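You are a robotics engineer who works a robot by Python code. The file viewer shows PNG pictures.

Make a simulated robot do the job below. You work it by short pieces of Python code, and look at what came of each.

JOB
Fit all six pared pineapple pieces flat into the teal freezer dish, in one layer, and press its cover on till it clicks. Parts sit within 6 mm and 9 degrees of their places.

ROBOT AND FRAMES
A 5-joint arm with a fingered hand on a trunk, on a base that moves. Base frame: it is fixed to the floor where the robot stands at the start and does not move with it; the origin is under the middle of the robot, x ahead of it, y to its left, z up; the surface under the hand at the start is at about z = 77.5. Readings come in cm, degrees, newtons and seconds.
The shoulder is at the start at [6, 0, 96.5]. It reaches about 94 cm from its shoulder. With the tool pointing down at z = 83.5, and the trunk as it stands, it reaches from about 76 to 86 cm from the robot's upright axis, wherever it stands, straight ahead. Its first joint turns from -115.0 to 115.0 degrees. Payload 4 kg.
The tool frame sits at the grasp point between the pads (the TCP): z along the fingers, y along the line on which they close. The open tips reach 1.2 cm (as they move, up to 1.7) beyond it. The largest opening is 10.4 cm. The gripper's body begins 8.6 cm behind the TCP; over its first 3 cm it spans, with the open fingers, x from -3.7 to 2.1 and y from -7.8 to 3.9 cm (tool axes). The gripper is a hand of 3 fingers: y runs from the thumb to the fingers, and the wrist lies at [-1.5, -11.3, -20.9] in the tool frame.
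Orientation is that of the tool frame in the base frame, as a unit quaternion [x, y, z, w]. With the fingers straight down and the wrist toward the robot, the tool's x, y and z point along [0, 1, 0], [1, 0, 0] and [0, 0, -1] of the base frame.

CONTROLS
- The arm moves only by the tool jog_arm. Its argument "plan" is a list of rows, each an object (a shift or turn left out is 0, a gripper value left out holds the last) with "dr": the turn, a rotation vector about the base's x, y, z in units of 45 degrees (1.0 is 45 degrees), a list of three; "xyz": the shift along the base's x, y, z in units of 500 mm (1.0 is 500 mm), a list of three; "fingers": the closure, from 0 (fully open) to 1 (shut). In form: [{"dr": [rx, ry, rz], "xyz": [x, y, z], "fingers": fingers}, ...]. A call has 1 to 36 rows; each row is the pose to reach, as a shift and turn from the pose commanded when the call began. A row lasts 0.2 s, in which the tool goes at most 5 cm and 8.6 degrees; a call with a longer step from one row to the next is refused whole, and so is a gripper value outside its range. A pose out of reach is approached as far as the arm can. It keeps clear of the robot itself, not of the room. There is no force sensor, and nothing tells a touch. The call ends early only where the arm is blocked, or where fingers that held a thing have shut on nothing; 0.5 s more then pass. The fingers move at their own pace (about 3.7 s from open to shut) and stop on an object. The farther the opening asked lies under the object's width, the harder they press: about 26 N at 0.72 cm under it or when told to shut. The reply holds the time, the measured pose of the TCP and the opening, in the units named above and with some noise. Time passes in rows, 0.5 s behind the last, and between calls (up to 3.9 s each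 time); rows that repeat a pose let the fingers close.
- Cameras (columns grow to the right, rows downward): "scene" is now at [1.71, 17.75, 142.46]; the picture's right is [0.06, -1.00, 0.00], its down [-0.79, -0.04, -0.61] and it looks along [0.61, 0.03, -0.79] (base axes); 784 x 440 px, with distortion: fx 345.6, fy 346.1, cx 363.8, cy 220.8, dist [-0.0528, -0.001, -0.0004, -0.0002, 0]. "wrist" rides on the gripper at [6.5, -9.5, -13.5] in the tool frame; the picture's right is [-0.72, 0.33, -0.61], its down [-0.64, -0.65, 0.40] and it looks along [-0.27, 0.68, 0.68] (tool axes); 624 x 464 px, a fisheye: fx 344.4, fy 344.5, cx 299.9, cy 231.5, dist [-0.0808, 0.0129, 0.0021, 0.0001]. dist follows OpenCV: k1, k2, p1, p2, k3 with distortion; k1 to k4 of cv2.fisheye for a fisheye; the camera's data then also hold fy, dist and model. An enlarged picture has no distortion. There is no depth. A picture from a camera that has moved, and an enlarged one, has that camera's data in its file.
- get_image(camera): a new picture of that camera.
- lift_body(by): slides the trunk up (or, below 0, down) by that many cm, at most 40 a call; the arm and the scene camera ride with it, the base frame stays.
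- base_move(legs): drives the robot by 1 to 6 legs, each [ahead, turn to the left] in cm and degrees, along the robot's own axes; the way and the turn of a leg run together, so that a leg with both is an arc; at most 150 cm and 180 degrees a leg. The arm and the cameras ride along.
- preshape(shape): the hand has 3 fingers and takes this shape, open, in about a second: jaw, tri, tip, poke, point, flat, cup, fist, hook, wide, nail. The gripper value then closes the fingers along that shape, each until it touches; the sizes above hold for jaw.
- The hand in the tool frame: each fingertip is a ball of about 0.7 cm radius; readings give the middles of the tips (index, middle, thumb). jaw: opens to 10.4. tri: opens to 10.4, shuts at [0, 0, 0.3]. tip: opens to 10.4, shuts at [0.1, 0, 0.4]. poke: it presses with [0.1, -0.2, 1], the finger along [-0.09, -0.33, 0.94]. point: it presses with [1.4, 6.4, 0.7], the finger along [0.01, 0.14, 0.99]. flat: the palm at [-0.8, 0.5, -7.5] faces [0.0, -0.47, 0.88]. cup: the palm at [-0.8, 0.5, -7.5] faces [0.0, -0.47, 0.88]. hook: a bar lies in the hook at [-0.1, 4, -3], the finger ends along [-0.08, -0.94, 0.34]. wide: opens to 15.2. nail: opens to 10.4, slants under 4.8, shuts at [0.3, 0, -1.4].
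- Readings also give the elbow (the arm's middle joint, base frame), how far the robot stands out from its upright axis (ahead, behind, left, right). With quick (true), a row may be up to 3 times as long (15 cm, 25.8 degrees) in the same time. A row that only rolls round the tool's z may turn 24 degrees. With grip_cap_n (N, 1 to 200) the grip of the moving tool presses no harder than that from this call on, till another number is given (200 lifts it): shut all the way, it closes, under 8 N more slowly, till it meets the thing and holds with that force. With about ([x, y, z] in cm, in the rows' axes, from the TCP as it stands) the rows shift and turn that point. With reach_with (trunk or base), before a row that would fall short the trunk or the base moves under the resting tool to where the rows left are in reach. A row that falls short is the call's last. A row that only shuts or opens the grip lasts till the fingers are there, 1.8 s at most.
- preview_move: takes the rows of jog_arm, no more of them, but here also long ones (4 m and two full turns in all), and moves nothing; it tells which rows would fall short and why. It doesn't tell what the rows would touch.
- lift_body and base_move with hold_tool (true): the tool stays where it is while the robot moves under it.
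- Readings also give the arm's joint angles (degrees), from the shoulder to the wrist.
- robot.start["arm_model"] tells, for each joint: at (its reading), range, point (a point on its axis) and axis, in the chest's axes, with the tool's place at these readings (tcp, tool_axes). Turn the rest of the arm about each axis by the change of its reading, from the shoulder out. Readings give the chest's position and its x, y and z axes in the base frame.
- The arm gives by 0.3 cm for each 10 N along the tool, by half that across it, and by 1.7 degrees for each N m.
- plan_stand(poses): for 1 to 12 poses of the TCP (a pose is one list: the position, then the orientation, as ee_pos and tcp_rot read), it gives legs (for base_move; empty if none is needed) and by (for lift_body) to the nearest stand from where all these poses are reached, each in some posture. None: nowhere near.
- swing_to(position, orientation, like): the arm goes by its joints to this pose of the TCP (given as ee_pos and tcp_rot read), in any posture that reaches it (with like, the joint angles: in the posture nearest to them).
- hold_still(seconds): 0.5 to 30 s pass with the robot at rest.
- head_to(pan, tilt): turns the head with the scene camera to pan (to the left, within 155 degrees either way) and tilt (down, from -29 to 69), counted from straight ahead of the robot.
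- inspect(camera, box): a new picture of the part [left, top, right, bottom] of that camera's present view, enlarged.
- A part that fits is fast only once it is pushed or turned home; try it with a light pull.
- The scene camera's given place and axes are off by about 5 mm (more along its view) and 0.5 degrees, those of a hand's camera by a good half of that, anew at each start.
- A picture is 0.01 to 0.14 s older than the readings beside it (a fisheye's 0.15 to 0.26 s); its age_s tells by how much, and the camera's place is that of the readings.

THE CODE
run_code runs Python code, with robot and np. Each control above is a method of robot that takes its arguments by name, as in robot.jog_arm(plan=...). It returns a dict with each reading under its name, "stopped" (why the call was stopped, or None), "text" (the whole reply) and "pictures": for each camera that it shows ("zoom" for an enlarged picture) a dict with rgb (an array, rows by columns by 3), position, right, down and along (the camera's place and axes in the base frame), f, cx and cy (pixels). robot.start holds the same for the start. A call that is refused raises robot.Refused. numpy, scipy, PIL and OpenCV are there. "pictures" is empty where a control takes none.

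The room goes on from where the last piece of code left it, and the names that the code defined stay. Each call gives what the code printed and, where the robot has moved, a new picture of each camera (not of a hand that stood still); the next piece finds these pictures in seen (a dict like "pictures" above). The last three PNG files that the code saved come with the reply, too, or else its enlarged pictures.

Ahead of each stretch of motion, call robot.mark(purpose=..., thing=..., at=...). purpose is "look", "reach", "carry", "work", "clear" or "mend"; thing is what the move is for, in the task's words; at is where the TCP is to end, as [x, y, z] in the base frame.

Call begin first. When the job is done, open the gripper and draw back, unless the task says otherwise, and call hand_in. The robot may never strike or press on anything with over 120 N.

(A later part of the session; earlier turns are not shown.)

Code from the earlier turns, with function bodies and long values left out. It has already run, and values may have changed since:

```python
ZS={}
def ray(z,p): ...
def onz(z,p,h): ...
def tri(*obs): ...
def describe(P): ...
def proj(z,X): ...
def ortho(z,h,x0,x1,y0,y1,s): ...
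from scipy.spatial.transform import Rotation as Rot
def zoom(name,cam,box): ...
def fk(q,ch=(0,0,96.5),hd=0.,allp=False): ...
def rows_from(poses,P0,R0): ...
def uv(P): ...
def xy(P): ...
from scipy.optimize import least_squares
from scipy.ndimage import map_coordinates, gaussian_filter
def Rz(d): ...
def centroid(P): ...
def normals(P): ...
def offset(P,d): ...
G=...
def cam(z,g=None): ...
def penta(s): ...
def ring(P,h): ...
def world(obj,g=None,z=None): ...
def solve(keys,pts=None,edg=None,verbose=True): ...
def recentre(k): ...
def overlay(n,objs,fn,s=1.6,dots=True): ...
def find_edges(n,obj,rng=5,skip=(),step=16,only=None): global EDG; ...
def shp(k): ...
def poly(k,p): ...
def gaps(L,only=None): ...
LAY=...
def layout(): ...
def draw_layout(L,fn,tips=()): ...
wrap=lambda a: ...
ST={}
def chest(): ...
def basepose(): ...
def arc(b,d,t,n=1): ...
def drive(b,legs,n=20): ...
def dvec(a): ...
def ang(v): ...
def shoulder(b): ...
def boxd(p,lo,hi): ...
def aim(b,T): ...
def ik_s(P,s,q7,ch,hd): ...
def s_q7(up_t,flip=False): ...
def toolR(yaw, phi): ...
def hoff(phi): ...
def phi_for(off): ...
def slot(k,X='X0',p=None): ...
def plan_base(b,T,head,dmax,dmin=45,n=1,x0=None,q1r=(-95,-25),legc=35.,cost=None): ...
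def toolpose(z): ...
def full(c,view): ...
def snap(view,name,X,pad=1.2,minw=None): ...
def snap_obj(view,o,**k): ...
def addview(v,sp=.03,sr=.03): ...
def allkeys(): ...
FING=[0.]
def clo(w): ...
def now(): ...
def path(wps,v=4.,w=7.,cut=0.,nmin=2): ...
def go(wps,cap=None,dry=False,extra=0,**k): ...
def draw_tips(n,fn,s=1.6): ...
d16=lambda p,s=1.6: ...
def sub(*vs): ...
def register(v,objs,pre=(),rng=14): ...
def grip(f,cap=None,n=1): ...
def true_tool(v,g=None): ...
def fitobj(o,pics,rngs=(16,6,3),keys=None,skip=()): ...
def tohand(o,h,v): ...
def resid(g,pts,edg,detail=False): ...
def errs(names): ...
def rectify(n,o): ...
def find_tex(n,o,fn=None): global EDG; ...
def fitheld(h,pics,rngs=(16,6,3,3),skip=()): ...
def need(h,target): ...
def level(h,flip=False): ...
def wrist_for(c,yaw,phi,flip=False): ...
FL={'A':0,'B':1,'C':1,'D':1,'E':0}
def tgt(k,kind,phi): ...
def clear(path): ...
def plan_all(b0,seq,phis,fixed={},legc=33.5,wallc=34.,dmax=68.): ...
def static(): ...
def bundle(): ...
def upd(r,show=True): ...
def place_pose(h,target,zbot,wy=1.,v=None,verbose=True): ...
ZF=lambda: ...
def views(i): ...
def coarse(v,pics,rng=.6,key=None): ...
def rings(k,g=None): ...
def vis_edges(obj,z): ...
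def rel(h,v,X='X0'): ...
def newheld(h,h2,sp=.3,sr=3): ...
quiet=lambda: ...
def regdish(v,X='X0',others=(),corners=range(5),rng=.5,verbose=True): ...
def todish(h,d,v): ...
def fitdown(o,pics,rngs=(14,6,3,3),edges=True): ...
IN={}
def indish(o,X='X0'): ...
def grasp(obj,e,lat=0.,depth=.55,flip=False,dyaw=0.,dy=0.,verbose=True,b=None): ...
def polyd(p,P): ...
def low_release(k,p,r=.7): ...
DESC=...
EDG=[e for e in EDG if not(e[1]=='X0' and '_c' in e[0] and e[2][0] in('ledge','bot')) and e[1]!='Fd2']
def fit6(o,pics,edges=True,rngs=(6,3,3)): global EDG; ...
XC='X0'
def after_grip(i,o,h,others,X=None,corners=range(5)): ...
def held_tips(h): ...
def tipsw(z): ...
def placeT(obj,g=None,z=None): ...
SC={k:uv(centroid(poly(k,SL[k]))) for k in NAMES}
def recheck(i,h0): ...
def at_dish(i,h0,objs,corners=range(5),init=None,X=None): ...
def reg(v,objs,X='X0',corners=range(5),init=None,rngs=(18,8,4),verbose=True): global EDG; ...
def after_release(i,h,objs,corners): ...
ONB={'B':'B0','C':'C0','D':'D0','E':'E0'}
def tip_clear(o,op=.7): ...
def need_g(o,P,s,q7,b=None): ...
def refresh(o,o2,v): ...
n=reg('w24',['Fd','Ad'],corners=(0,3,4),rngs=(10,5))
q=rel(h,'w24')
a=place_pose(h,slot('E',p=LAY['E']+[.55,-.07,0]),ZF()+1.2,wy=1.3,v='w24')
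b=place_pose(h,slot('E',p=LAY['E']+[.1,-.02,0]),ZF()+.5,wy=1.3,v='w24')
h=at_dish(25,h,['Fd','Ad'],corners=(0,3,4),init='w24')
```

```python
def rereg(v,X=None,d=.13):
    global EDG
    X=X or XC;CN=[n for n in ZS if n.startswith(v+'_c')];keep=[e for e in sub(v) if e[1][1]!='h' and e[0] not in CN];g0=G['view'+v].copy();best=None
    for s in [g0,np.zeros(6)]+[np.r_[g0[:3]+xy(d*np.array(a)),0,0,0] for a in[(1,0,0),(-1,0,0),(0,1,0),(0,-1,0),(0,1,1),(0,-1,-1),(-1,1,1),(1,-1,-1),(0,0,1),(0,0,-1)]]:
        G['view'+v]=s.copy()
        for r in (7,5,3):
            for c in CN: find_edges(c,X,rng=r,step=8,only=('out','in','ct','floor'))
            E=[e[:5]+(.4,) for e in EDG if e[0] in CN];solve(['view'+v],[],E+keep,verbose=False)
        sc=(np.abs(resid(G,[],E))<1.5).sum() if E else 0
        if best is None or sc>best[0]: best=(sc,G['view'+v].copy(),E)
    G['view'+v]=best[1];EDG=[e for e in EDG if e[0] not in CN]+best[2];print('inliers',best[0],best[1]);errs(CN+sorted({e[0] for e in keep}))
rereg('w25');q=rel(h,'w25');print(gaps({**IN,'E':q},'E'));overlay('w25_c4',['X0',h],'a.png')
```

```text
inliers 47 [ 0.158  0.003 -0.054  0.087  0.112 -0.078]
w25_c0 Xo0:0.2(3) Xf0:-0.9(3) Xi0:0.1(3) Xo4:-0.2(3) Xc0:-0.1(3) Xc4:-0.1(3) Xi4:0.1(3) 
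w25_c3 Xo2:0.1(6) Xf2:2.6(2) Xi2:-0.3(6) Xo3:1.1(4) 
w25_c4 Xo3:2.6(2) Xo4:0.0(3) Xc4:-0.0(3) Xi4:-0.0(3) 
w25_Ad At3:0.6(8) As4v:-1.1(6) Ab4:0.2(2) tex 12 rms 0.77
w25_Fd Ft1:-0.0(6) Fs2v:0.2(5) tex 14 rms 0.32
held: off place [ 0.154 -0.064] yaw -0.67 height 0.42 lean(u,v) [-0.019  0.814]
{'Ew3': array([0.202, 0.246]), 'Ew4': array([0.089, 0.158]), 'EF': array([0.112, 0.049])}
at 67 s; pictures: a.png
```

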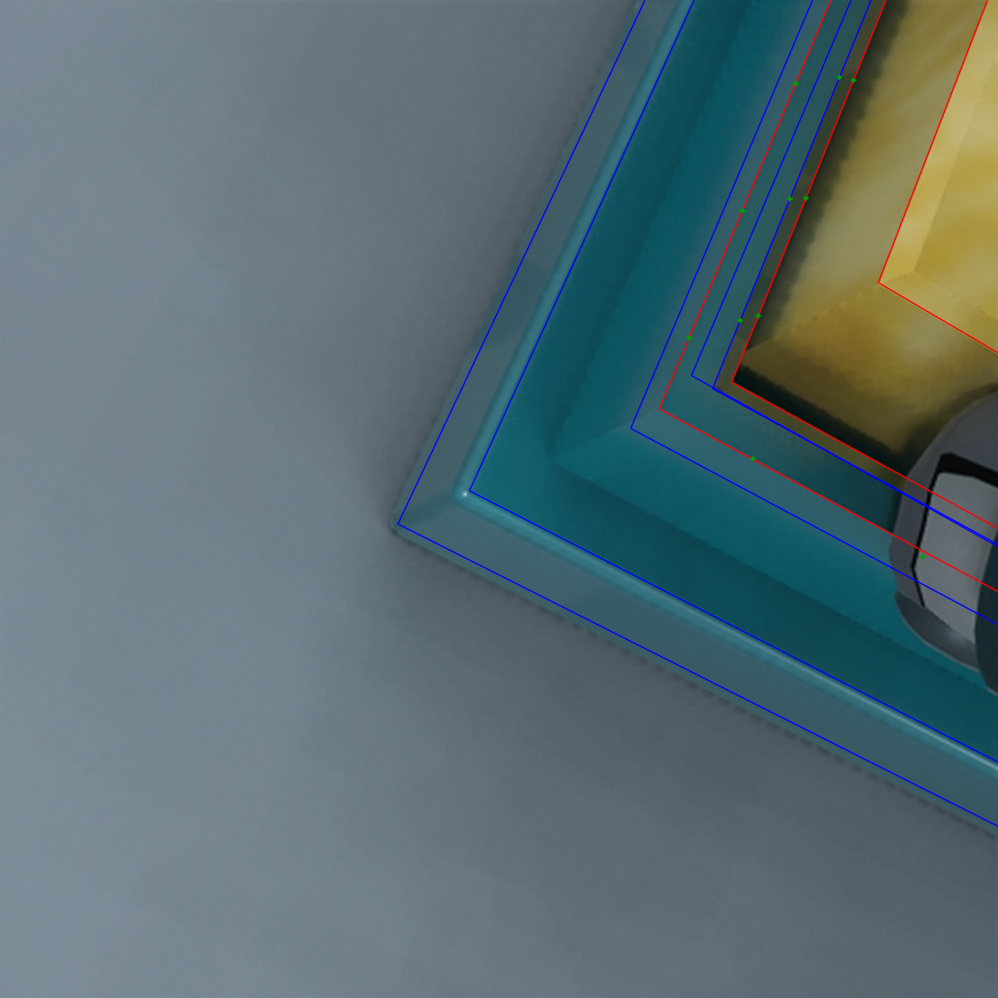

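```python
def find_edges(n,obj,rng=5,skip=(),step=16,only=None):
    global EDG
    z=ZS[n];EDG=[e for e in EDG if not(e[0]==n and e[1]==obj)]
    if 'fl' not in z: z['fl']=[np.ascontiguousarray(z['rgb'][...,c],np.float32) for c in range(3)]
    im=z['fl'];h,wd=im[0].shape;E,c,w=vis_edges(obj,z);cnt=0;corner='_c' in n and obj[0]=='X'
    for a,b,kind in E:
        if a in skip or (only and a[0] not in only): continue
        W=np.array([w[a[0]][a[1]],w[b[0]][b[1]]])
        if ((W-c['position'])@c['along']).min()<1: continue
        A,B=proj(c,W);L=np.linalg.norm(B-A)
        if L<18: continue
        d=(B-A)/L;nn=np.array([d[1],-d[0]]);m=int(np.clip(L/36,2,80)) if corner else int(np.clip(L/step,2,10));Q=[]
        ts=np.arange(-rng-4,rng+4.01,.25)
        for t in (np.arange(m)+.5)/m:
            p=A+d*(5+t*(L-10))
            if not(rng+10<p[0]<wd-rng-11 and rng+10<p[1]<h-rng-11): continue
            S=p+ts[:,None,None]*nn+np.arange(-4,4.1)[None,:,None]*d*(2 if corner else 1)
            v=np.stack([map_coordinates(im[ch],[S[...,1],S[...,0]],order=1).mean(1) for ch in range(3)],1)
            v=gaussian_filter(v,(3,0));gr=np.gradient(v,axis=0)*4
            if kind=='y':
                yl=(v[:,0]-v[:,2])
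                if yl[:8].mean()<12 or yl[-8:].mean()>8: continue
                sc=-(gr[:,0]-gr[:,2])
            else: sc=np.linalg.norm(gr,axis=1)
            i=np.argmax(sc[14:-14])+14
            if i<16 or i>len(ts)-17 or sc[i]<(1.6 if corner else 2.5): continue
            lo=i-6;hi=i+7;ww=np.maximum(sc[lo:hi]-sc[i]*.5,0);Q.append(p+nn*(ww@ts[lo:hi])/ww.sum())
        if len(Q)>=2: EDG.append((n,obj,a,b,np.array(Q)));cnt+=len(Q)
    return cnt
rereg('w25');q=rel(h,'w25');print(gaps({**IN,'E':q},'E'))
assert np.abs(q[:2]-LAY['E'][:2]-[.16,-.06]).max()<.08
b=place_pose(h,slot('E',p=LAY['E']+[-.01,.0,0]),ZF()+.3,wy=1.3,v='w25')
go([(*b,1)],v=.5,extra=2)
robot.mark(purpose='clear',thing=DESC['E'],at=(now()[0]+[0,0,5]).round(1).tolist())
grip(clo(5.5),n=3)
def after_release(i,h,objs,corners):
    views(i);v='w%d'%i;n=reg(v,objs,X=XC,corners=corners,init='w%d'%(i-1),verbose=False);rereg(v);o=h[0]+'d';todish(h,o,v);m=snap_obj(v,o,pad=1.4);fitdown(o,[m],rngs=(20,8,4,3));fit6(o,[m]);indish(o,XC);overlay(m,[o,XC],'a.png')
after_release(26,h,['Fd','Ad'],(0,3,4))
```

```text
inliers 111 [ 0.144 -0.002 -0.077  0.076  0.047 -0.052]
w25_c0 Xo0:0.1(8) Xf0:-0.5(6) Xi0:0.1(7) Xo4:-0.1(10) Xc0:0.0(7) Xc4:0.0(9) Xi4:0.2(8) 
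w25_c3 Xo2:-0.0(7) Xf2:-0.2(4) Xi2:-0.2(6) Xo3:0.6(10) 
w25_c4 Xo3:-0.3(5) Xo4:-0.1(7) Xc3:0.1(4) Xc4:-0.0(7) Xi4:-0.0(7) 
w25_Ad At3:0.8(8) As4v:-1.5(6) Ab4:-0.2(2) tex 12 rms 0.96
w25_Fd Ft1:-0.1(6) Fs2v:-0.1(5) tex 14 rms 0.33
held: off place [ 0.157 -0.068] yaw -0.64 height 0.41 lean(u,v) [-0.074  0.852]
{'Ew3': array([0.205, 0.248]), 'Ew4': array([0.094, 0.161]), 'EF': array([0.108, 0.047])}
place q [-97.3  61.4  63.5  17.9   0.8] tilt(u,v) [-0.971  0.101] yaw err -0.41
4 rows; q end [-97.3  61.4   0.   63.5   0.   17.9   0.8] q6 max 18 every row is in reach
stopped: None | ee [73.62, 61.01, 81.4] uv [92.632 23.696 81.4  ] w 4.25 q [-97.2, 61.4, 0.0, 63.4, 0.0, 17.7, 0.3] 
 tips [[0.59, 2.92, 0.4], [-1.1, 2.62, 0.33], [-0.08, -3.05, 0.34]] chest [2.6, 40.6, 106.45] t 67.7
 aimed [73.326 61.059 81.379] model now [73.461 60.997 81.444]
stopped: None | ee [73.62, 61.02, 81.43] uv [92.636 23.705 81.43 ] w 5.41 q [-97.2, 61.4, 0.0, 63.3, 0.0, 17.8, 0.3] 
 tips [[0.59, 3.6, 0.35], [-1.08, 3.41, 0.39], [0.0, -3.46, 0.3]] chest [2.59, 40.6, 106.45] t 69.1
rms 0.7224389075850206 166
vieww26 [-0.052 -0.105  0.04   0.068  0.056 -0.034] +- [0.004 0.004 0.01  0.01  0.023 0.008]
inliers 108 [-0.052 -0.105  0.04   0.068  0.056 -0.035]
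w26_c0 Xo0:0.2(8) Xf0:-1.1(6) Xi0:0.1(7) Xo4:-0.2(10) Xc0:0.0(7) Xc4:-0.2(9) Xi4:0.0(8) 
w26_c3 Xo2:-0.3(7) Xf2:-0.2(3) Xi2:-0.3(6) Xo3:0.1(10) 
w26_c4 Xo3:-0.1(5) Xo4:0.1(7) Xc3:0.2(5) Xc4:0.0(7) Xi4:0.6(7) 
w26_Ad At3:0.9(8) As4v:-1.3(6) Ab4:-0.0(2) tex 10 rms 0.92
w26_Fd Ft1:0.8(6) Fs2v:0.5(3) Fb0v:0.4(3) tex 10 rms 0.43
rms 0.6451932283773655 110
poseEd [73.849 60.902 34.991] +- [0.003 0.002 0.075]
w26_Ed Es0:-0.1(9) Es1:-0.4(4) Eb0v:0.1(3) tex 94 rms 0.72
rms 0.607062615175072 119
poseEs [73.858 60.9   78.652  0.131  0.096 35.023] +- [0.025 0.008 0.023 0.167 0.18  0.081]
w26_Ed Es0:-0.1(9) Es1:-0.4(4) Eb0v:0.1(3) Es0:0.0(9) Es1:-0.1(4) Eb0v:0.3(3) tex 191 rms 0.70
bottom over floor [0.073 0.067 0.077 0.084]
Es off place [-0.013  0.039] yaw 0.08 {'Ew3': array([0.055, 0.048]), 'Ew4': array([0.021, 0.019]), 'EF': array([0.151, 0.168])}
Ed off place [-0.02   0.045] yaw 0.05 {'Ew3': array([0.047, 0.043]), 'Ew4': array([0.014, 0.015]), 'EF': array([0.156, 0.17 ])}
at 69 s; pictures: scene, wrist, a.png
```

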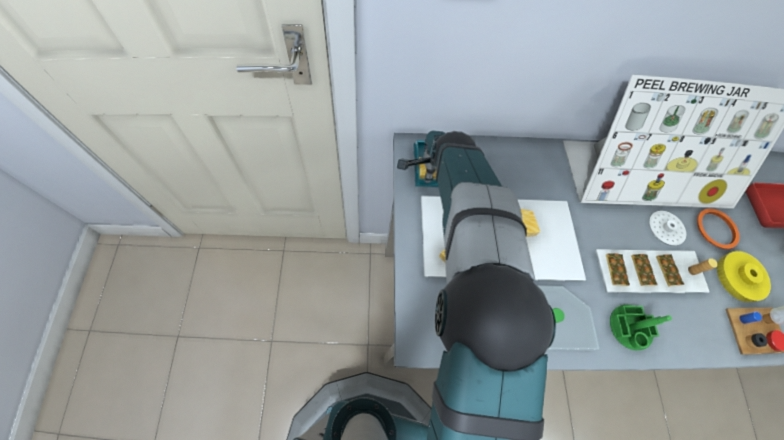

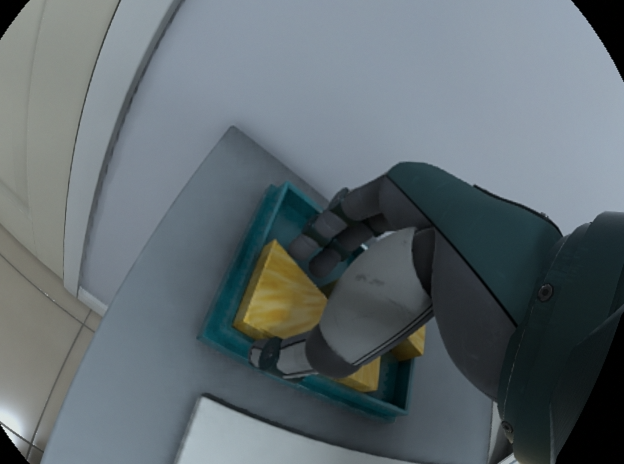

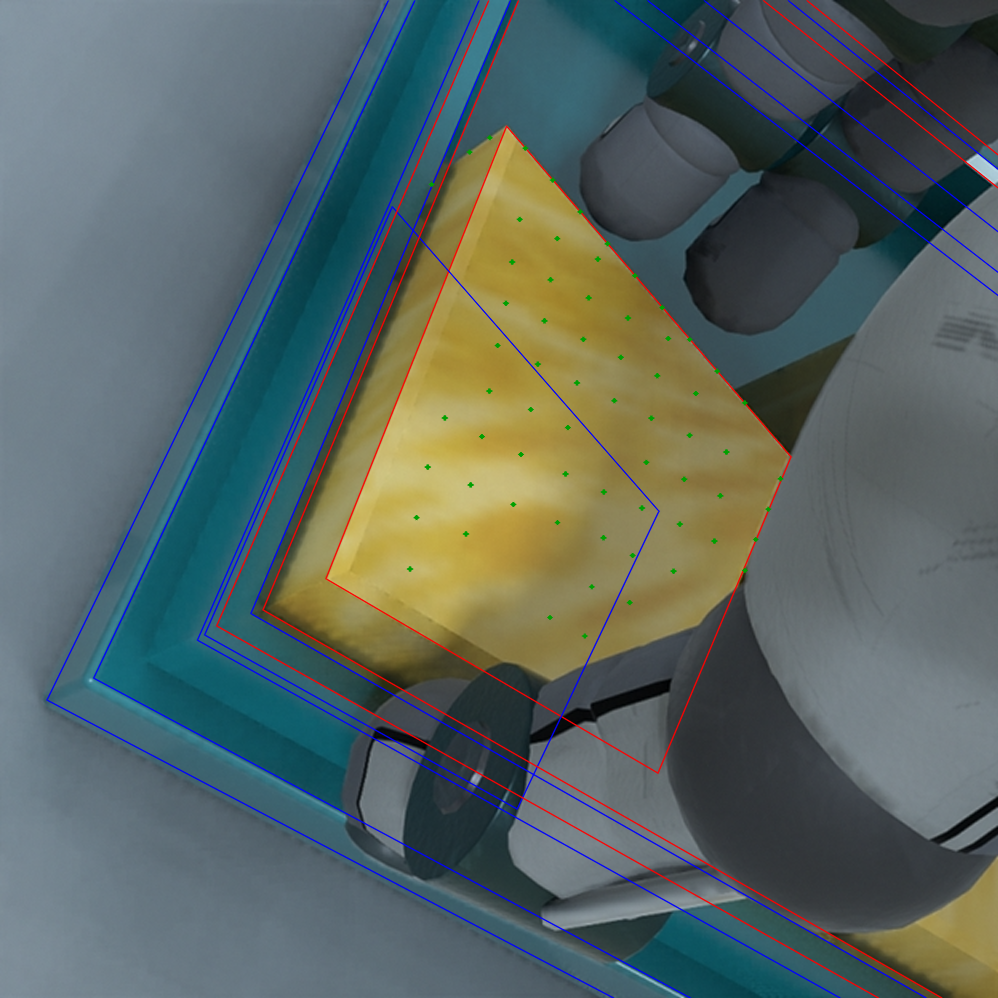

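```python
ONB.pop('E')
FL0=dict(FL)
def plan_all(b0,seq,phis,fixed={},legc=33.5,wallc=34.,dmax=68.,q1m=97.):
    ks=list(phis);nl=[len(s[0]) for s in seq];x0=np.r_[np.concatenate([np.ravel(s[0]) for s in seq]),[phis[k][0] for k in ks]];N=2*sum(nl)
    def ev(x,show=False):
        b=b0;i=0;eq=[];iq=[];ph=dict(zip(ks,x[N:]))
        for (l0,tasks),m in zip(seq,nl):
            l=x[i:i+2*m].reshape(-1,2);i+=2*m;p=drive(b,l,10);b=p[-1];c=clear(p[1:] if m else p)
            if m: iq+=[c[0]-legc,c[1]-25.5,c[2]-wallc]
            if show: print(l.round(1).tolist(),'->',b.round(1),'clear',np.array([a.min() for a in c]).round(1))
            for t in tasks:
                T,h=fixed[t] if t in fixed else tgt(t[0],t[1],ph[t[0]]);a,d,q1=aim(b,T);eq.append(wrap(a-h))
                iq.append([dmax-d,d-32,(q1+q1m)/3,-q1/3])
                if show: print('    ',t,'head %.1f (want %.1f) dist %.1f q1 %.1f'%(a,h,d,q1),'phi %.1f'%ph.get(t[0],0))
        return np.r_[np.array(eq)*8,np.minimum(0,np.concatenate(iq))*8,(x[:N:2]**2+(.45*x[1:N:2])**2+1)**.25]
    r=least_squares(ev,x0,bounds=([-150]*N+[phis[k][1] for k in ks],[150]*N+[phis[k][2] for k in ks]),max_nfev=300)
    print('cost',r.cost*2);ev(r.x,True);return r.x[:N].reshape(-1,2),dict(zip(ks,r.x[N:]))
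L,ph=plan_all(basepose(),[([[-40,-45]],['Bp']),([[52,57]],['Bq']),([[3,0]],['Cp']),([[7,0]],['Cq'])],{'B':(7.2,7,10),'C':(7.2,7,9)},legc=33.,dmax=68.2,q1m=98)
bB=drive(basepose(),L[:1])[-1]
for lat in (-.3,0,.3): P,s,q7,w=grasp('B0',3,lat=lat,depth=.5,dyaw=-9,flip=True,b=bB);tip_clear('B0')
P,s,q7,w=grasp('B0',3,lat=-.2,depth=.5,dyaw=-9,flip=True,b=bB);print(s,q7,need_g('B0',P,s,q7,bB))
def carry_over(P,b):
    """the point that rides to P when the base goes from its stand to b"""
    b0=basepose();return np.array([*xy(b0[:2]+Rz(b0[2]-b[2])[:2,:2]@(uv(P[:2])-b[:2])),P[2]])
Pn,R,s0,q70=now();Pl=carry_over(P+[0,0,4.5],bB);print(uv(Pl))
go([(Pn+[0,0,4],s0,q70,FING[0]),((Pn+Pl)/2*[1,1,0]+[0,0,88],180,q7/2,clo(w+1.2)),(Pl,s,q7,clo(w+1.2))],v=3,w=8.3,cut=.5,dry=True)
```

```text
cost 117.85720068622003
[[-39.1, -45.3]] -> [  41.9   66.5 -148.3] clear [33.  26.9 64.7]
     Bp head -49.9 (want -49.9) dist 68.4 q1 -98.4 phi 7.0
[[53.0, 61.6]] -> [ 18.5  21.8 -86.8] clear [33.  27.  69.1]
     Bq head 0.2 (want 0.2) dist 67.4 q1 -86.9 phi 7.0
[[-0.6, 0.2]] -> [ 18.5  22.4 -86.6] clear [33.8 28.  88.1]
     Cp head -7.5 (want -7.5) dist 65.2 q1 -79.1 phi 8.2
[[8.7, -0.1]] -> [ 19.   13.7 -86.7] clear [33.8 27.5 87.6]
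     Cq head 2.7 (want 2.7) dist 61.5 q1 -89.4 phi 8.2
phi 6.6 width 5.58 along edges ['1.1/3.1', '2.8/3.1', '3.0/4.8'] depths [0.503 0.7   0.5  ] P [56.245 47.309 80.666] lowest release 1.21
open tips to neighbours {'C': [np.float64(11.06), np.float64(12.06), np.float64(4.88)], 'D': [np.float64(17.58), np.float64(18.16), np.float64(9.91)]}
phi 6.9 width 5.68 along edges ['1.4/3.1', '3.1/3.1', '2.7/4.8'] depths [0.5   0.705 0.5  ] P [56.415 47.557 80.666] lowest release 1.21
open tips to neighbours {'C': [np.float64(11.22), np.float64(12.26), np.float64(5.03)], 'D': [np.float64(17.68), np.float64(18.28), np.float64(9.95)]}
phi 7.1 width 5.78 along edges ['1.7/3.1', '3.4/3.1', '2.4/4.8'] depths [0.5   0.712 0.502] P [56.586 47.806 80.664] lowest release 1.24
open tips to neighbours {'C': [np.float64(11.4), np.float64(12.45), np.float64(5.19)], 'D': [np.float64(17.77), np.float64(18.4), np.float64(10.0)]}
phi 6.7 width 5.61 along edges ['1.2/3.1', '2.9/3.1', '2.9/4.8'] depths [0.502 0.701 0.5  ] P [56.302 47.391 80.666] lowest release 1.21
pick q [ -98.2   75.9    0.    36.2    0.   105.4 -168.9] place s,q7 [142.494  11.056]
217.52050643091408 -168.94168731473175 (array([86.561, 16.275]), np.float64(-0.029211404998903845))
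[74.222 22.856 85.166]
27 rows; q end [ -98.2   71.3    0.    37.7    0.   108.5 -168.9] q6 max 108 every row is in reach
NOT MOVED
at 69 s; pictures: scene, wrist
```

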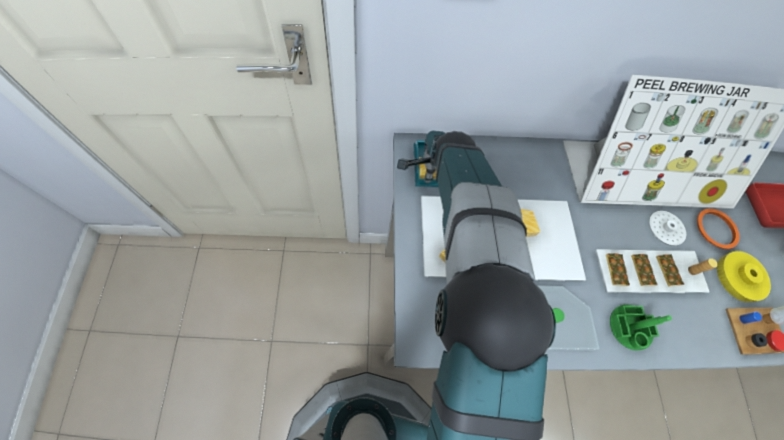

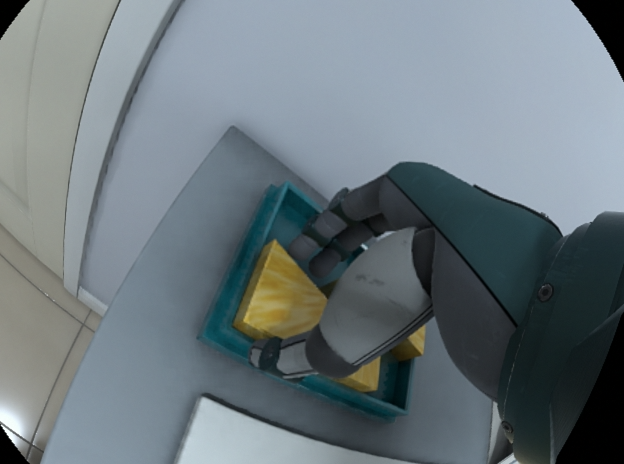

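```python
L,ph=plan_all(basepose(),[([[-40,-45]],['Bp']),([[52,57]],['Bq'])],{'B':(7.2,7,10)},legc=33.,dmax=68.0,q1m=98.5)
bB=drive(basepose(),L[:1])[-1]
P,s,q7,w=grasp('B0',3,lat=-.55,depth=.5,dyaw=-9,flip=True,b=bB)
Pn,R,s0,q70=now();Pl=carry_over(P+[0,0,3.5],bB)
robot.mark(purpose='reach',thing=DESC['B'],at=P.round(1).tolist())
r=go([(Pn+[0,0,2.0],s0,q70,FING[0]),(Pn+[0,0,4],s0,q70,FING[0]),((Pn+Pl)/2*[1,1,0]+[0,0,87.5],180,q7/2,clo(w+1.2)),(Pl,s,q7,clo(w+1.2))],v=2.2,w=8.3,cut=.5)
assert r and not r['stopped'] and abs(ST['joint angles'][6]-q7)<3
upd(robot.base_move(legs=L[:1].round(1).tolist()));print(basepose(),[c[0] for c in clear(basepose()[None])])
views(27);n=snap_obj('w27','B0',pad=1.7);overlay(n,['B0'],'a.png');draw_tips(n,'a.png')
```

```text
cost 110.28923914536281
[[-39.0, -45.9]] -> [  42.    66.4 -148.9] clear [33.  26.9 64.6]
     Bp head -49.9 (want -49.9) dist 68.3 q1 -99.0 phi 7.0
[[53.1, 61.2]] -> [ 18.   21.8 -87.7] clear [33.3 27.2 69. ]
     Bq head 0.2 (want 0.2) dist 68.0 q1 -87.9 phi 7.0
phi 6.4 width 5.49 along edges ['0.8/3.1', '2.6/3.1', '3.3/4.8'] depths [0.505 0.696 0.5  ] P [56.103 47.101 80.667] lowest release 1.21
28 rows; q end [ -98.4   71.4    0.    39.2    0.   106.9 -169.4] q6 max 107 every row is in reach
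stopped: None | ee [57.07, 52.51, 84.23] uv [74.037 23.084 84.23 ] w 6.79 q [-98.3, 70.8, 0.0, 40.1, 0.0, 106.2, -169.2] 
 tips [[0.61, 4.12, 0.39], [-1.06, 4.09, 0.32], [-0.08, -4.3, 0.25]] chest [2.59, 40.6, 106.45] t 75.0
 aimed [57.076 52.554 84.167] model now [57.114 52.448 84.245]
stopped: None | ee [56.42, 47.43, 84.18] uv [71.278 18.769 84.18 ] w 6.79 q [-98.4, 70.9, 0.0, 40.1, 0.0, 106.2, -169.1] 
 tips [[0.61, 4.12, 0.39], [-1.06, 4.09, 0.32], [-0.08, -4.3, 0.25]] chest [9.45, 77.88, 106.5] t 77.9
[  41.826   66.371 -148.264] [np.float64(38.66147032645886), np.float64(35.08412403856697), np.float64(64.7737895051111)]
at 78 s; pictures: scene, wrist, a.png
```

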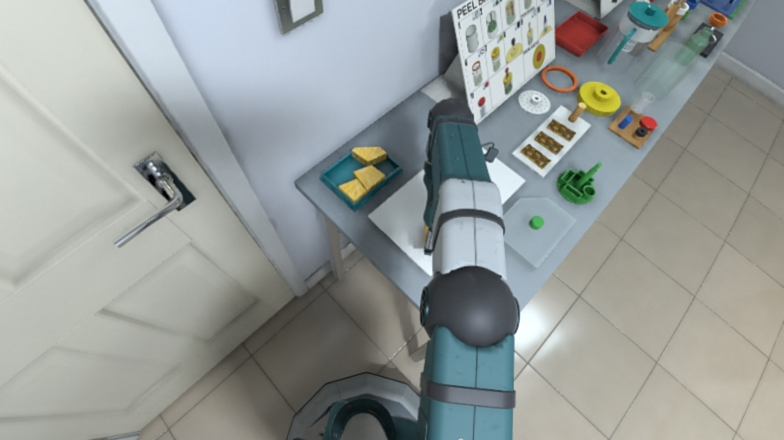

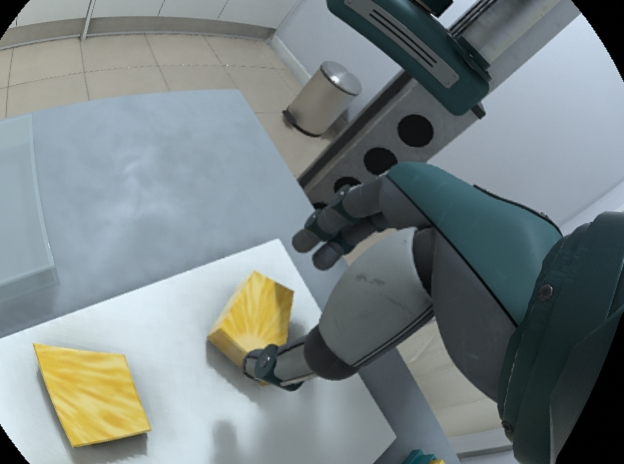

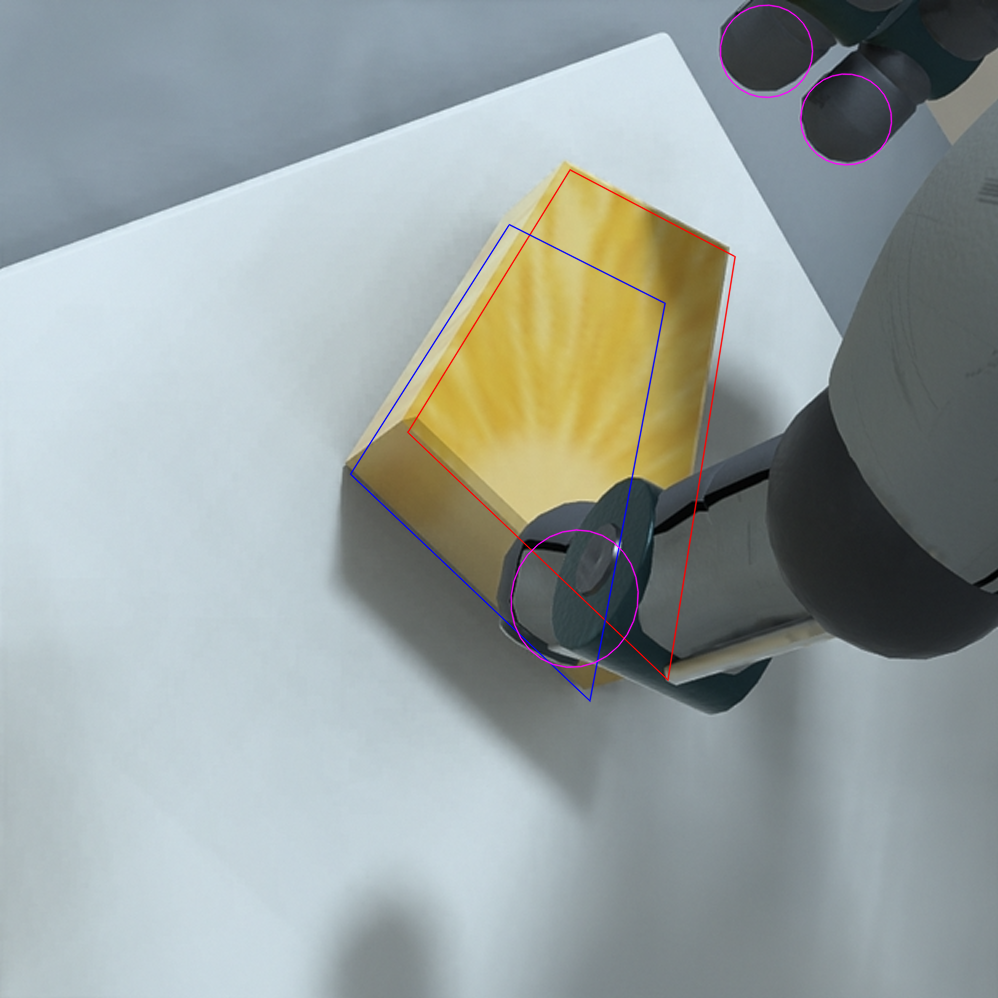

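```python
reg('w27',['B0','C0'],X=None)
P,s,q7,w=grasp('B0',3,lat=-.55,depth=.5,dyaw=-9,flip=True)
off=now()[0]-true_tool('w27')[0];print(off)
go([(P+off+[0,0,1.8],s,q7,FING[0]),(P+off,s,q7,FING[0])],v=1.2,cut=.4,extra=3)
views(28);reg('w28',['B0','C0'],X=None,init='w27');print('TCP error',uv(true_tool('w28')[0]-P));overlay('w28_B0',['B0'],'a.png');draw_tips('w28_B0','a.png')
```

```text
rms 0.2547211937855945 313
vieww27 [0.171 0.047 0.021 0.069 0.011 0.052] +- [0.024 0.023 0.013 0.067 0.076 0.021]
w27_B0 Bs0:0.5(5) Bs1v:0.5(2) Bb1:-0.1(7) Bb2:0.1(10) Bb3v:0.4(3) Bs3:-0.1(10) tex 92 rms 0.34
w27_C0 Cs0:0.2(10) Cs1:0.0(10) Cs2:0.2(10) Cs3:0.1(6) tex 142 rms 0.10
phi 6.5 width 5.49 along edges ['0.8/3.1', '2.6/3.1', '3.3/4.8'] depths [0.504 0.698 0.5  ] P [56.103 47.102 80.667] lowest release 1.21
[-0.152 -0.069  0.197]
8 rows; q end [ -97.8   74.7    0.    38.3    0.   104.5 -169.2] q6 max 106 every row is in reach
stopped: None | ee [55.95, 46.98, 80.73] uv [70.661 18.563 80.73 ] w 6.79 q [-97.7, 74.1, 0.0, 39.2, 0.0, 103.8, -169.2] 
 tips [[0.61, 4.12, 0.39], [-1.06, 4.09, 0.32], [-0.08, -4.3, 0.25]] chest [9.45, 77.88, 106.5] t 80.0
 aimed [55.951 47.033 80.864] model now [55.927 46.946 80.931]
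rms 0.29094472883914174 284
vieww28 [ 0.092 -0.087  0.018  0.107  0.024 -0.009] +- [0.02  0.018 0.011 0.064 0.077 0.019]
w28_B0 Bs1v:0.4(4) Bb1:-0.2(3) Bb2:0.1(10) Bb3v:0.4(5) Bs3:-0.1(10) tex 66 rms 0.52
w28_C0 Cs0:0.3(10) Cs1:0.1(10) Cs2:0.2(10) Cs3:0.0(8) tex 142 rms 0.10
TCP error [-0.17  -0.076 -0.006]
at 80 s; pictures: scene, wrist, a.png
```

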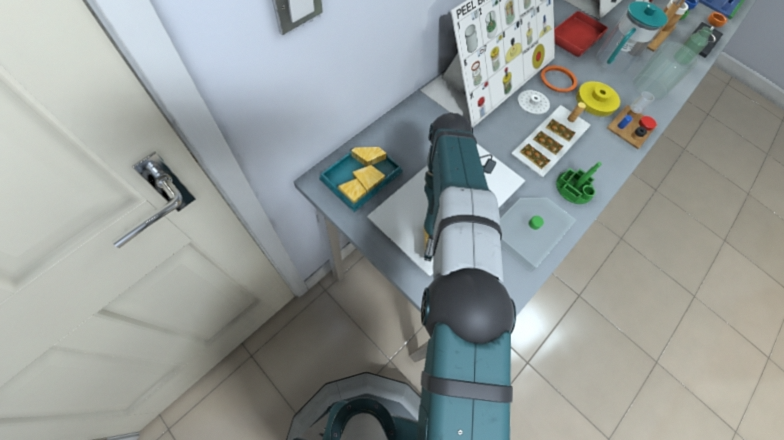

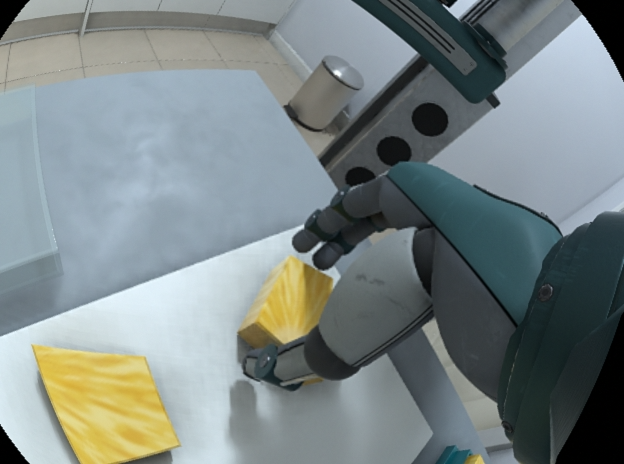

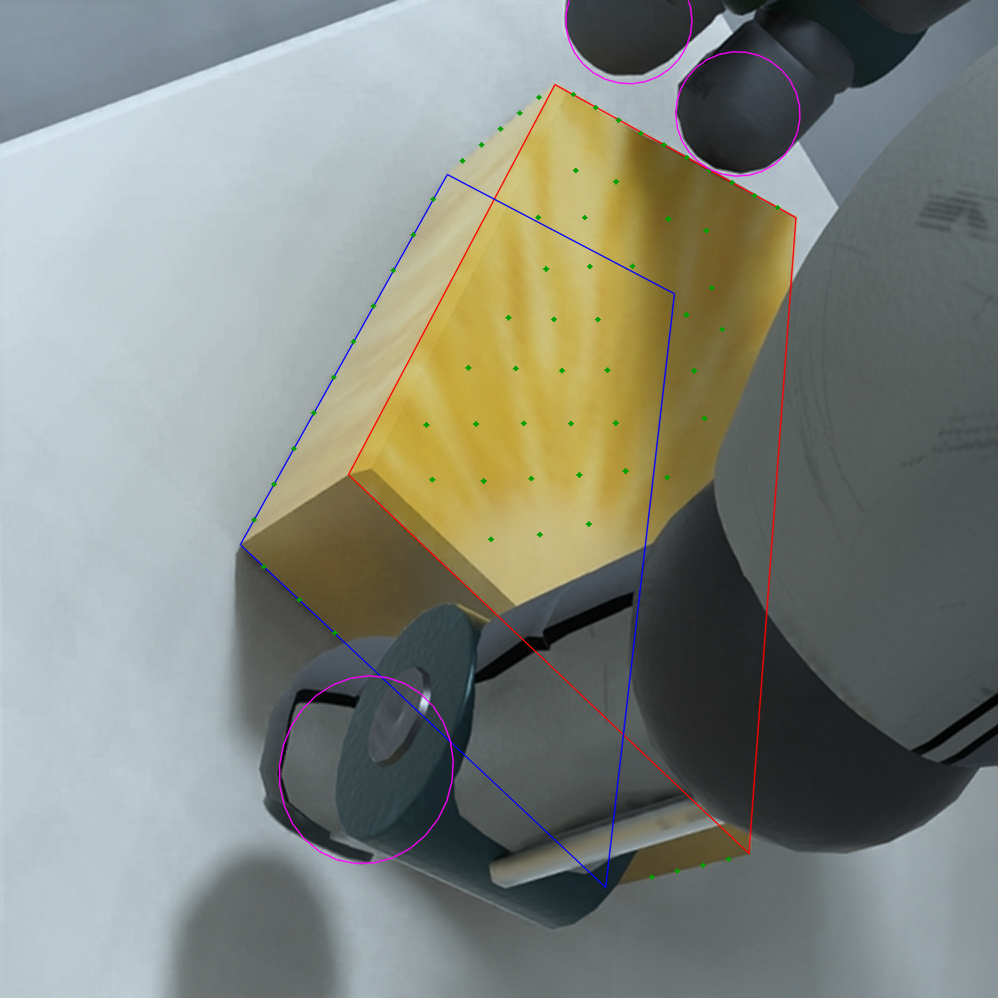

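```python
def close_with(d,cap=5):
    r=robot.jog_arm(plan=[{'xyz':(np.array(d)/50).tolist(),'fingers':FING[0]}]+[{'xyz':(np.array(d)/50).tolist(),'fingers':1.}]*2,grip_cap_n=cap);FING[0]=1.;return upd(r)
close_with(xy([.15,.09,0]))
after_grip(29,'B0','Bh',['C0'])
```

```text
stopped: None | ee [55.96, 47.08, 80.76] uv [70.712 18.649 80.76 ] w 4.88 q [-97.9, 74.2, 0.0, 39.2, 0.0, 103.8, -169.0] 
 tips [[0.56, 2.9, 0.44], [-1.05, 3.25, 0.46], [-0.01, -3.29, 0.33]] chest [9.45, 77.88, 106.5] t 81.8
rms 0.13931763059230937 186
vieww29 [ 0.06  -0.041 -0.009 -0.002  0.006 -0.029] +- [0.025 0.025 0.017 0.097 0.097 0.064]
w29_C0 Cs0:0.2(10) Cs1:0.1(10) Cs2:0.1(10) Cs3:-0.1(8) tex 142 rms 0.11
rms 0.42270910729798267 98
poseBh [-0.829 -0.642  2.168  0.192  0.322 -0.465 -1.849  0.102  0.09  -1.828] +- [0.014 0.018 0.03  0.185 0.136 0.1   0.375 0.1   0.199 4.104]
w29_Bh Bs0:0.0(3) Bs1v:0.1(4) Bb1:-0.2(2) Bb2:-0.0(10) Bb3v:0.2(4) Bs3:-0.0(9) tex 56 rms 0.56
bottom over board [-0.042 -0.036 -0.011 -0.023] shift [ 0.063 -0.035]
tips under top [0.575 0.761 0.54 ] lowest release 1.24 s,q7 [142.814  10.254]
at 82 s; pictures: scene, wrist, a.png
```

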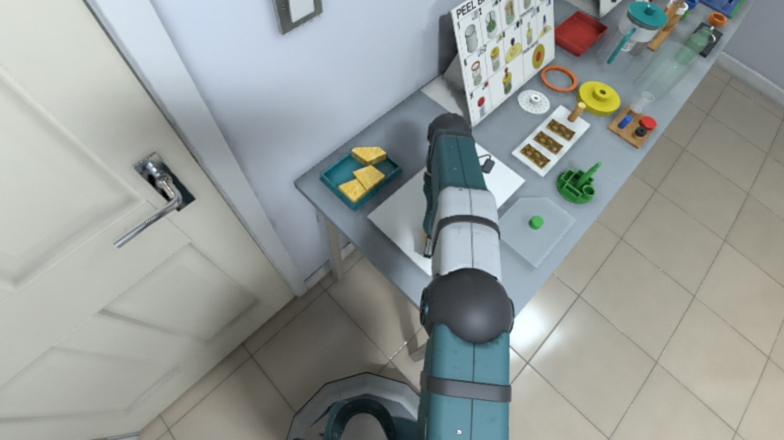

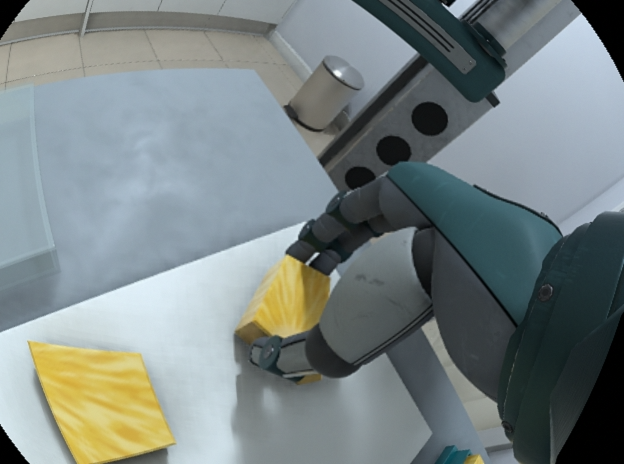

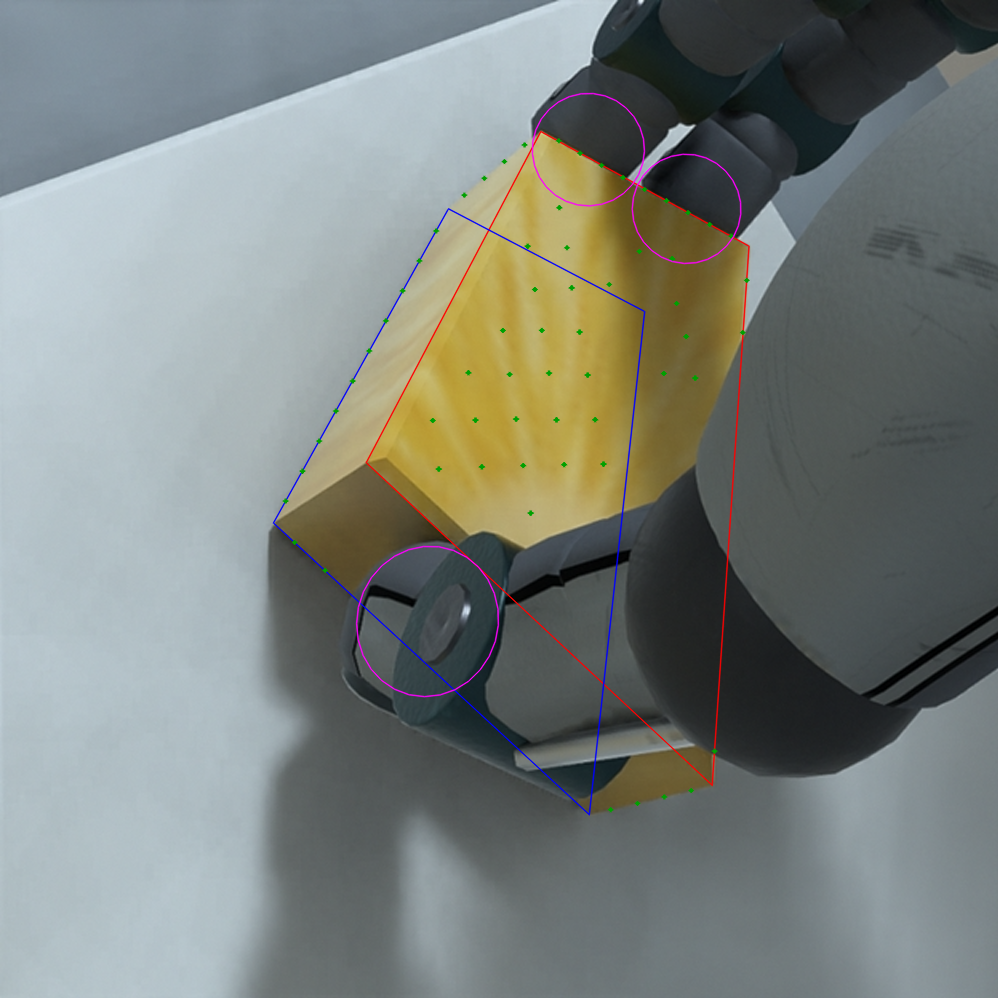

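```python
def rows_from(poses,P0,R0):
    out=[];pv=np.zeros(3)
    for P,R in poses:
        r=Rot.from_matrix(R@R0.T).as_rotvec(degrees=True)
        if np.linalg.norm(r-pv)>180: r=r*(1-360/np.linalg.norm(r))
        pv=r;out.append({'xyz':((P-P0)/50).tolist(),'dr':(r/45).tolist()})
    return out
Pn,R,s0,q70=now();b=basepose();s,q7=level('Bh')[2];Pl=np.array([*xy(shoulder(b)+73*dvec(b[2]+91)),86.5])
robot.mark(purpose='carry',thing=DESC['B'],at=[*xy(SC['B']).round(1).tolist(),82.1])
go([(Pn+[0,0,3.5],s0,q70,1),((Pn+Pl)/2*[1,1,0]+[0,0,87.5],180,(q7+q70)/2,1),(Pl,s,q7,1)],v=2.,w=8.,cut=.5,extra=3)
h=recheck(30,'Bh');fx={'Bq':need(h,slot('B'))};print(fx);held_tips(h)
L,ph=plan_all(basepose(),[([[52,57]],['Bq'])],{},fx,legc=33.6)
L2,ph=plan_all(basepose(),[([[52,57]],['Bq','Cp']),([[8,0]],['Cq'])],{'C':(7,6,10)},fx,legc=33.5)
```

```text
33 rows; q end [-89.3  53.9   0.   69.4   0.   19.5  10.3] q6 max 105 every row is in reach
stopped: None | ee [68.26, 34.2, 86.58] uv [76.328  1.748 86.58 ] w 4.78 q [-89.5, 53.8, 0.0, 69.4, 0.0, 19.2, 10.2] 
 tips [[0.54, 2.8, 0.41], [-1.07, 3.19, 0.29], [-0.01, -3.29, 0.33]] chest [9.46, 77.87, 106.5] t 88.5
 aimed [68.088 34.162 86.5  ] model now [68.328 34.237 86.65 ]
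rms 0.5975969755729778 110
poseBh30 [-0.817 -0.594  2.206 -0.549  1.41  -0.374 -2.788  0.102  0.091 -3.231] +- [0.021 0.024 0.036 0.195 0.178 0.134 0.38  0.1   0.199 3.227]
w30_Bh30 Bs0:0.2(3) Bs1v:0.1(4) Bb1:-0.1(3) Bb2:-0.0(2) Bb3v:0.1(4) Bs3:0.0(9) tex 75 rms 0.91
{'Bq': (array([87.128, 17.268]), np.float64(-2.483206136445773))}
tips under top [0.604 0.762 0.481] lowest release 1.18 s,q7 [143.674   8.607]
cost 172.20736434582201
[[48.5, 56.4]] -> [ 18.5  26.1 -91.9] clear [33.  26.9 68.8]
     Bq head -2.3 (want -2.5) dist 68.9 q1 -89.6 phi 0.0
cost 187.34236704722053
[[49.1, 57.1]] -> [ 18.5  25.5 -91.2] clear [33.  26.9 68.8]
     Bq head -1.9 (want -2.5) dist 68.8 q1 -89.3 phi 0.0
     Cp head -10.8 (want -10.3) dist 66.0 q1 -80.4 phi 6.0
[[8.1, 0.1]] -> [ 18.3  17.4 -91.1] clear [33.6 28.  88.1]
     Cq head -0.1 (want -0.1) dist 62.7 q1 -90.9 phi 6.0
at 89 s; pictures: scene, wrist, a.png
```

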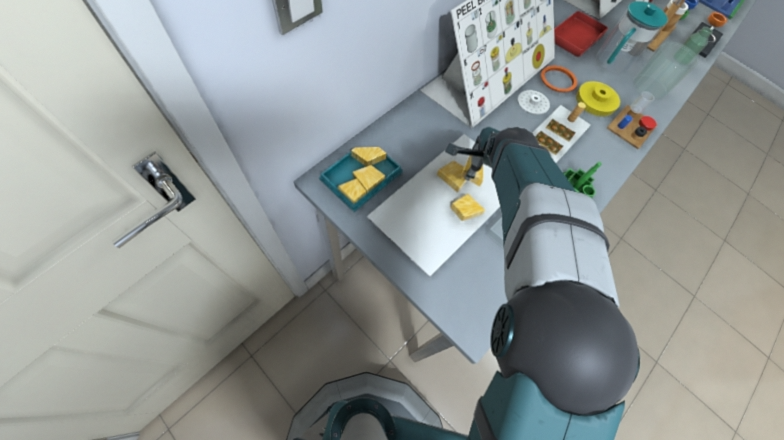

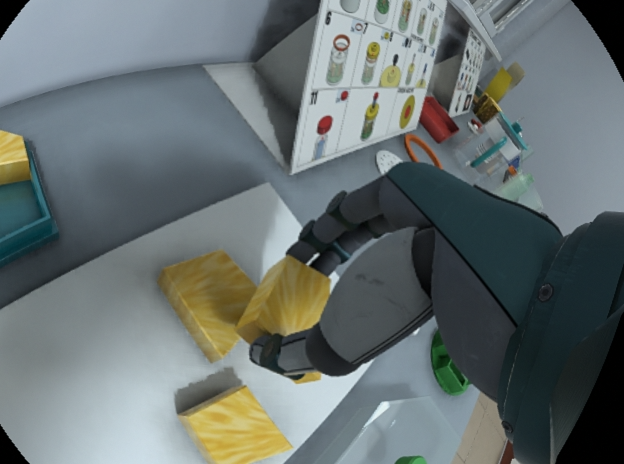

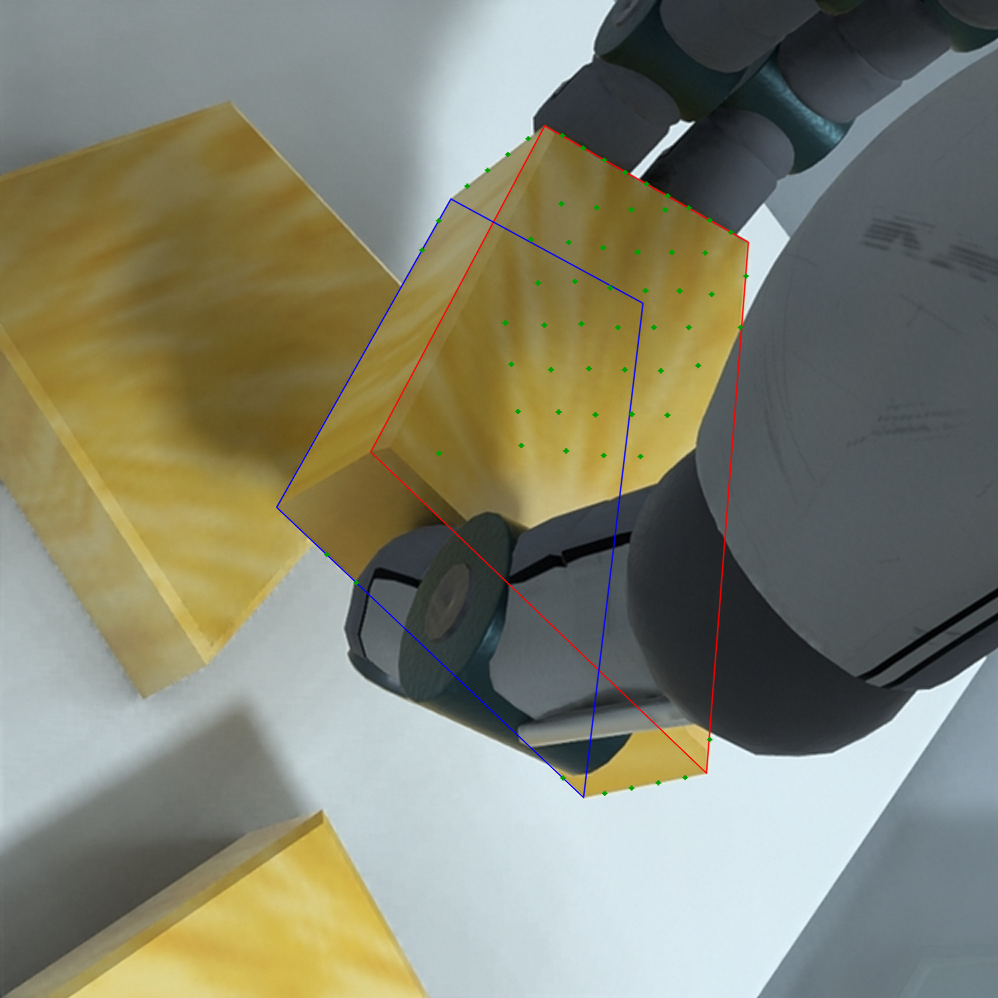

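```python
fx={'Bq':need(h,slot('B')+[0,0,.3])}
L,ph=plan_all(basepose(),[([[35,32],[15,40]],['Bq'])],{},fx,legc=33.8,dmax=68.)
p=drive(basepose(),L);r0=aim(basepose(),uv(now()[0]));tc=shoulder(p)+r0[1]*dvec(p[:,2]-r0[2]);print(tc[::8])
assert clear(p)[0].min()>33.3 and abs(L[:,0]).sum()<60
upd(robot.base_move(legs=L.round(1).tolist()));print(basepose(),[c[0] for c in clear(basepose()[None])])
h=recheck(31,h);T,hd=need(h,slot('B'));print(hd,aim(basepose(),T))
a=place_pose(h,slot('B'),ZF()+1.3,wy=1.3)
```

```text
cost 58.306776058358544
[[35.6, 38.3], [13.7, 27.8]] -> [ 18.3  25.8 -82.1] clear [33.8 27.7 67.7]
     Bq head -2.2 (want -2.2) dist 68.0 q1 -79.9 phi 0.0
[[76.405  1.753]
 [81.272  4.183]
 [85.323  7.813]
 [88.662 14.044]
 [90.871 22.534]
 [91.398 31.29 ]]
stopped: None | ee [69.62, 66.67, 86.51] uv [91.434 30.523 86.51 ] w 4.78 q [-89.4, 53.8, 0.0, 69.5, 0.0, 19.2, 10.1] 
 tips [[0.54, 2.8, 0.41], [-1.07, 3.19, 0.29], [-0.01, -3.29, 0.33]] chest [5.51, 31.35, 106.5] t 92.7
[ 18.379  25.988 -82.767] [np.float64(33.72083613418063), np.float64(28.12083613418063), np.float64(88.22083613418063)]
rms 0.5350505382330414 99
poseBh31 [-0.789 -0.604  2.184 -0.637  1.546 -0.135 -3.015  0.103  0.093 -5.657] +- [0.014 0.021 0.033 0.229 0.166 0.137 0.351 0.1   0.199 2.881]
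w31_Bh31 Bs0:-0.0(2) Bs1v:0.1(2) Bb1:-0.0(4) Bb2:-0.0(10) Bb3v:0.0(4) Bs3:-0.1(9) tex 58 rms 0.72
-2.4046503144149085 (np.float64(-2.349865373245892), np.float64(68.0950590712032), np.float64(-80.41698292459759))
place q [-80.4  74.1  36.9  32.8   8.5] tilt(u,v) [ 0.022 -0.001] yaw err 0.01
at 93 s; pictures: scene, wrist, a.png
```

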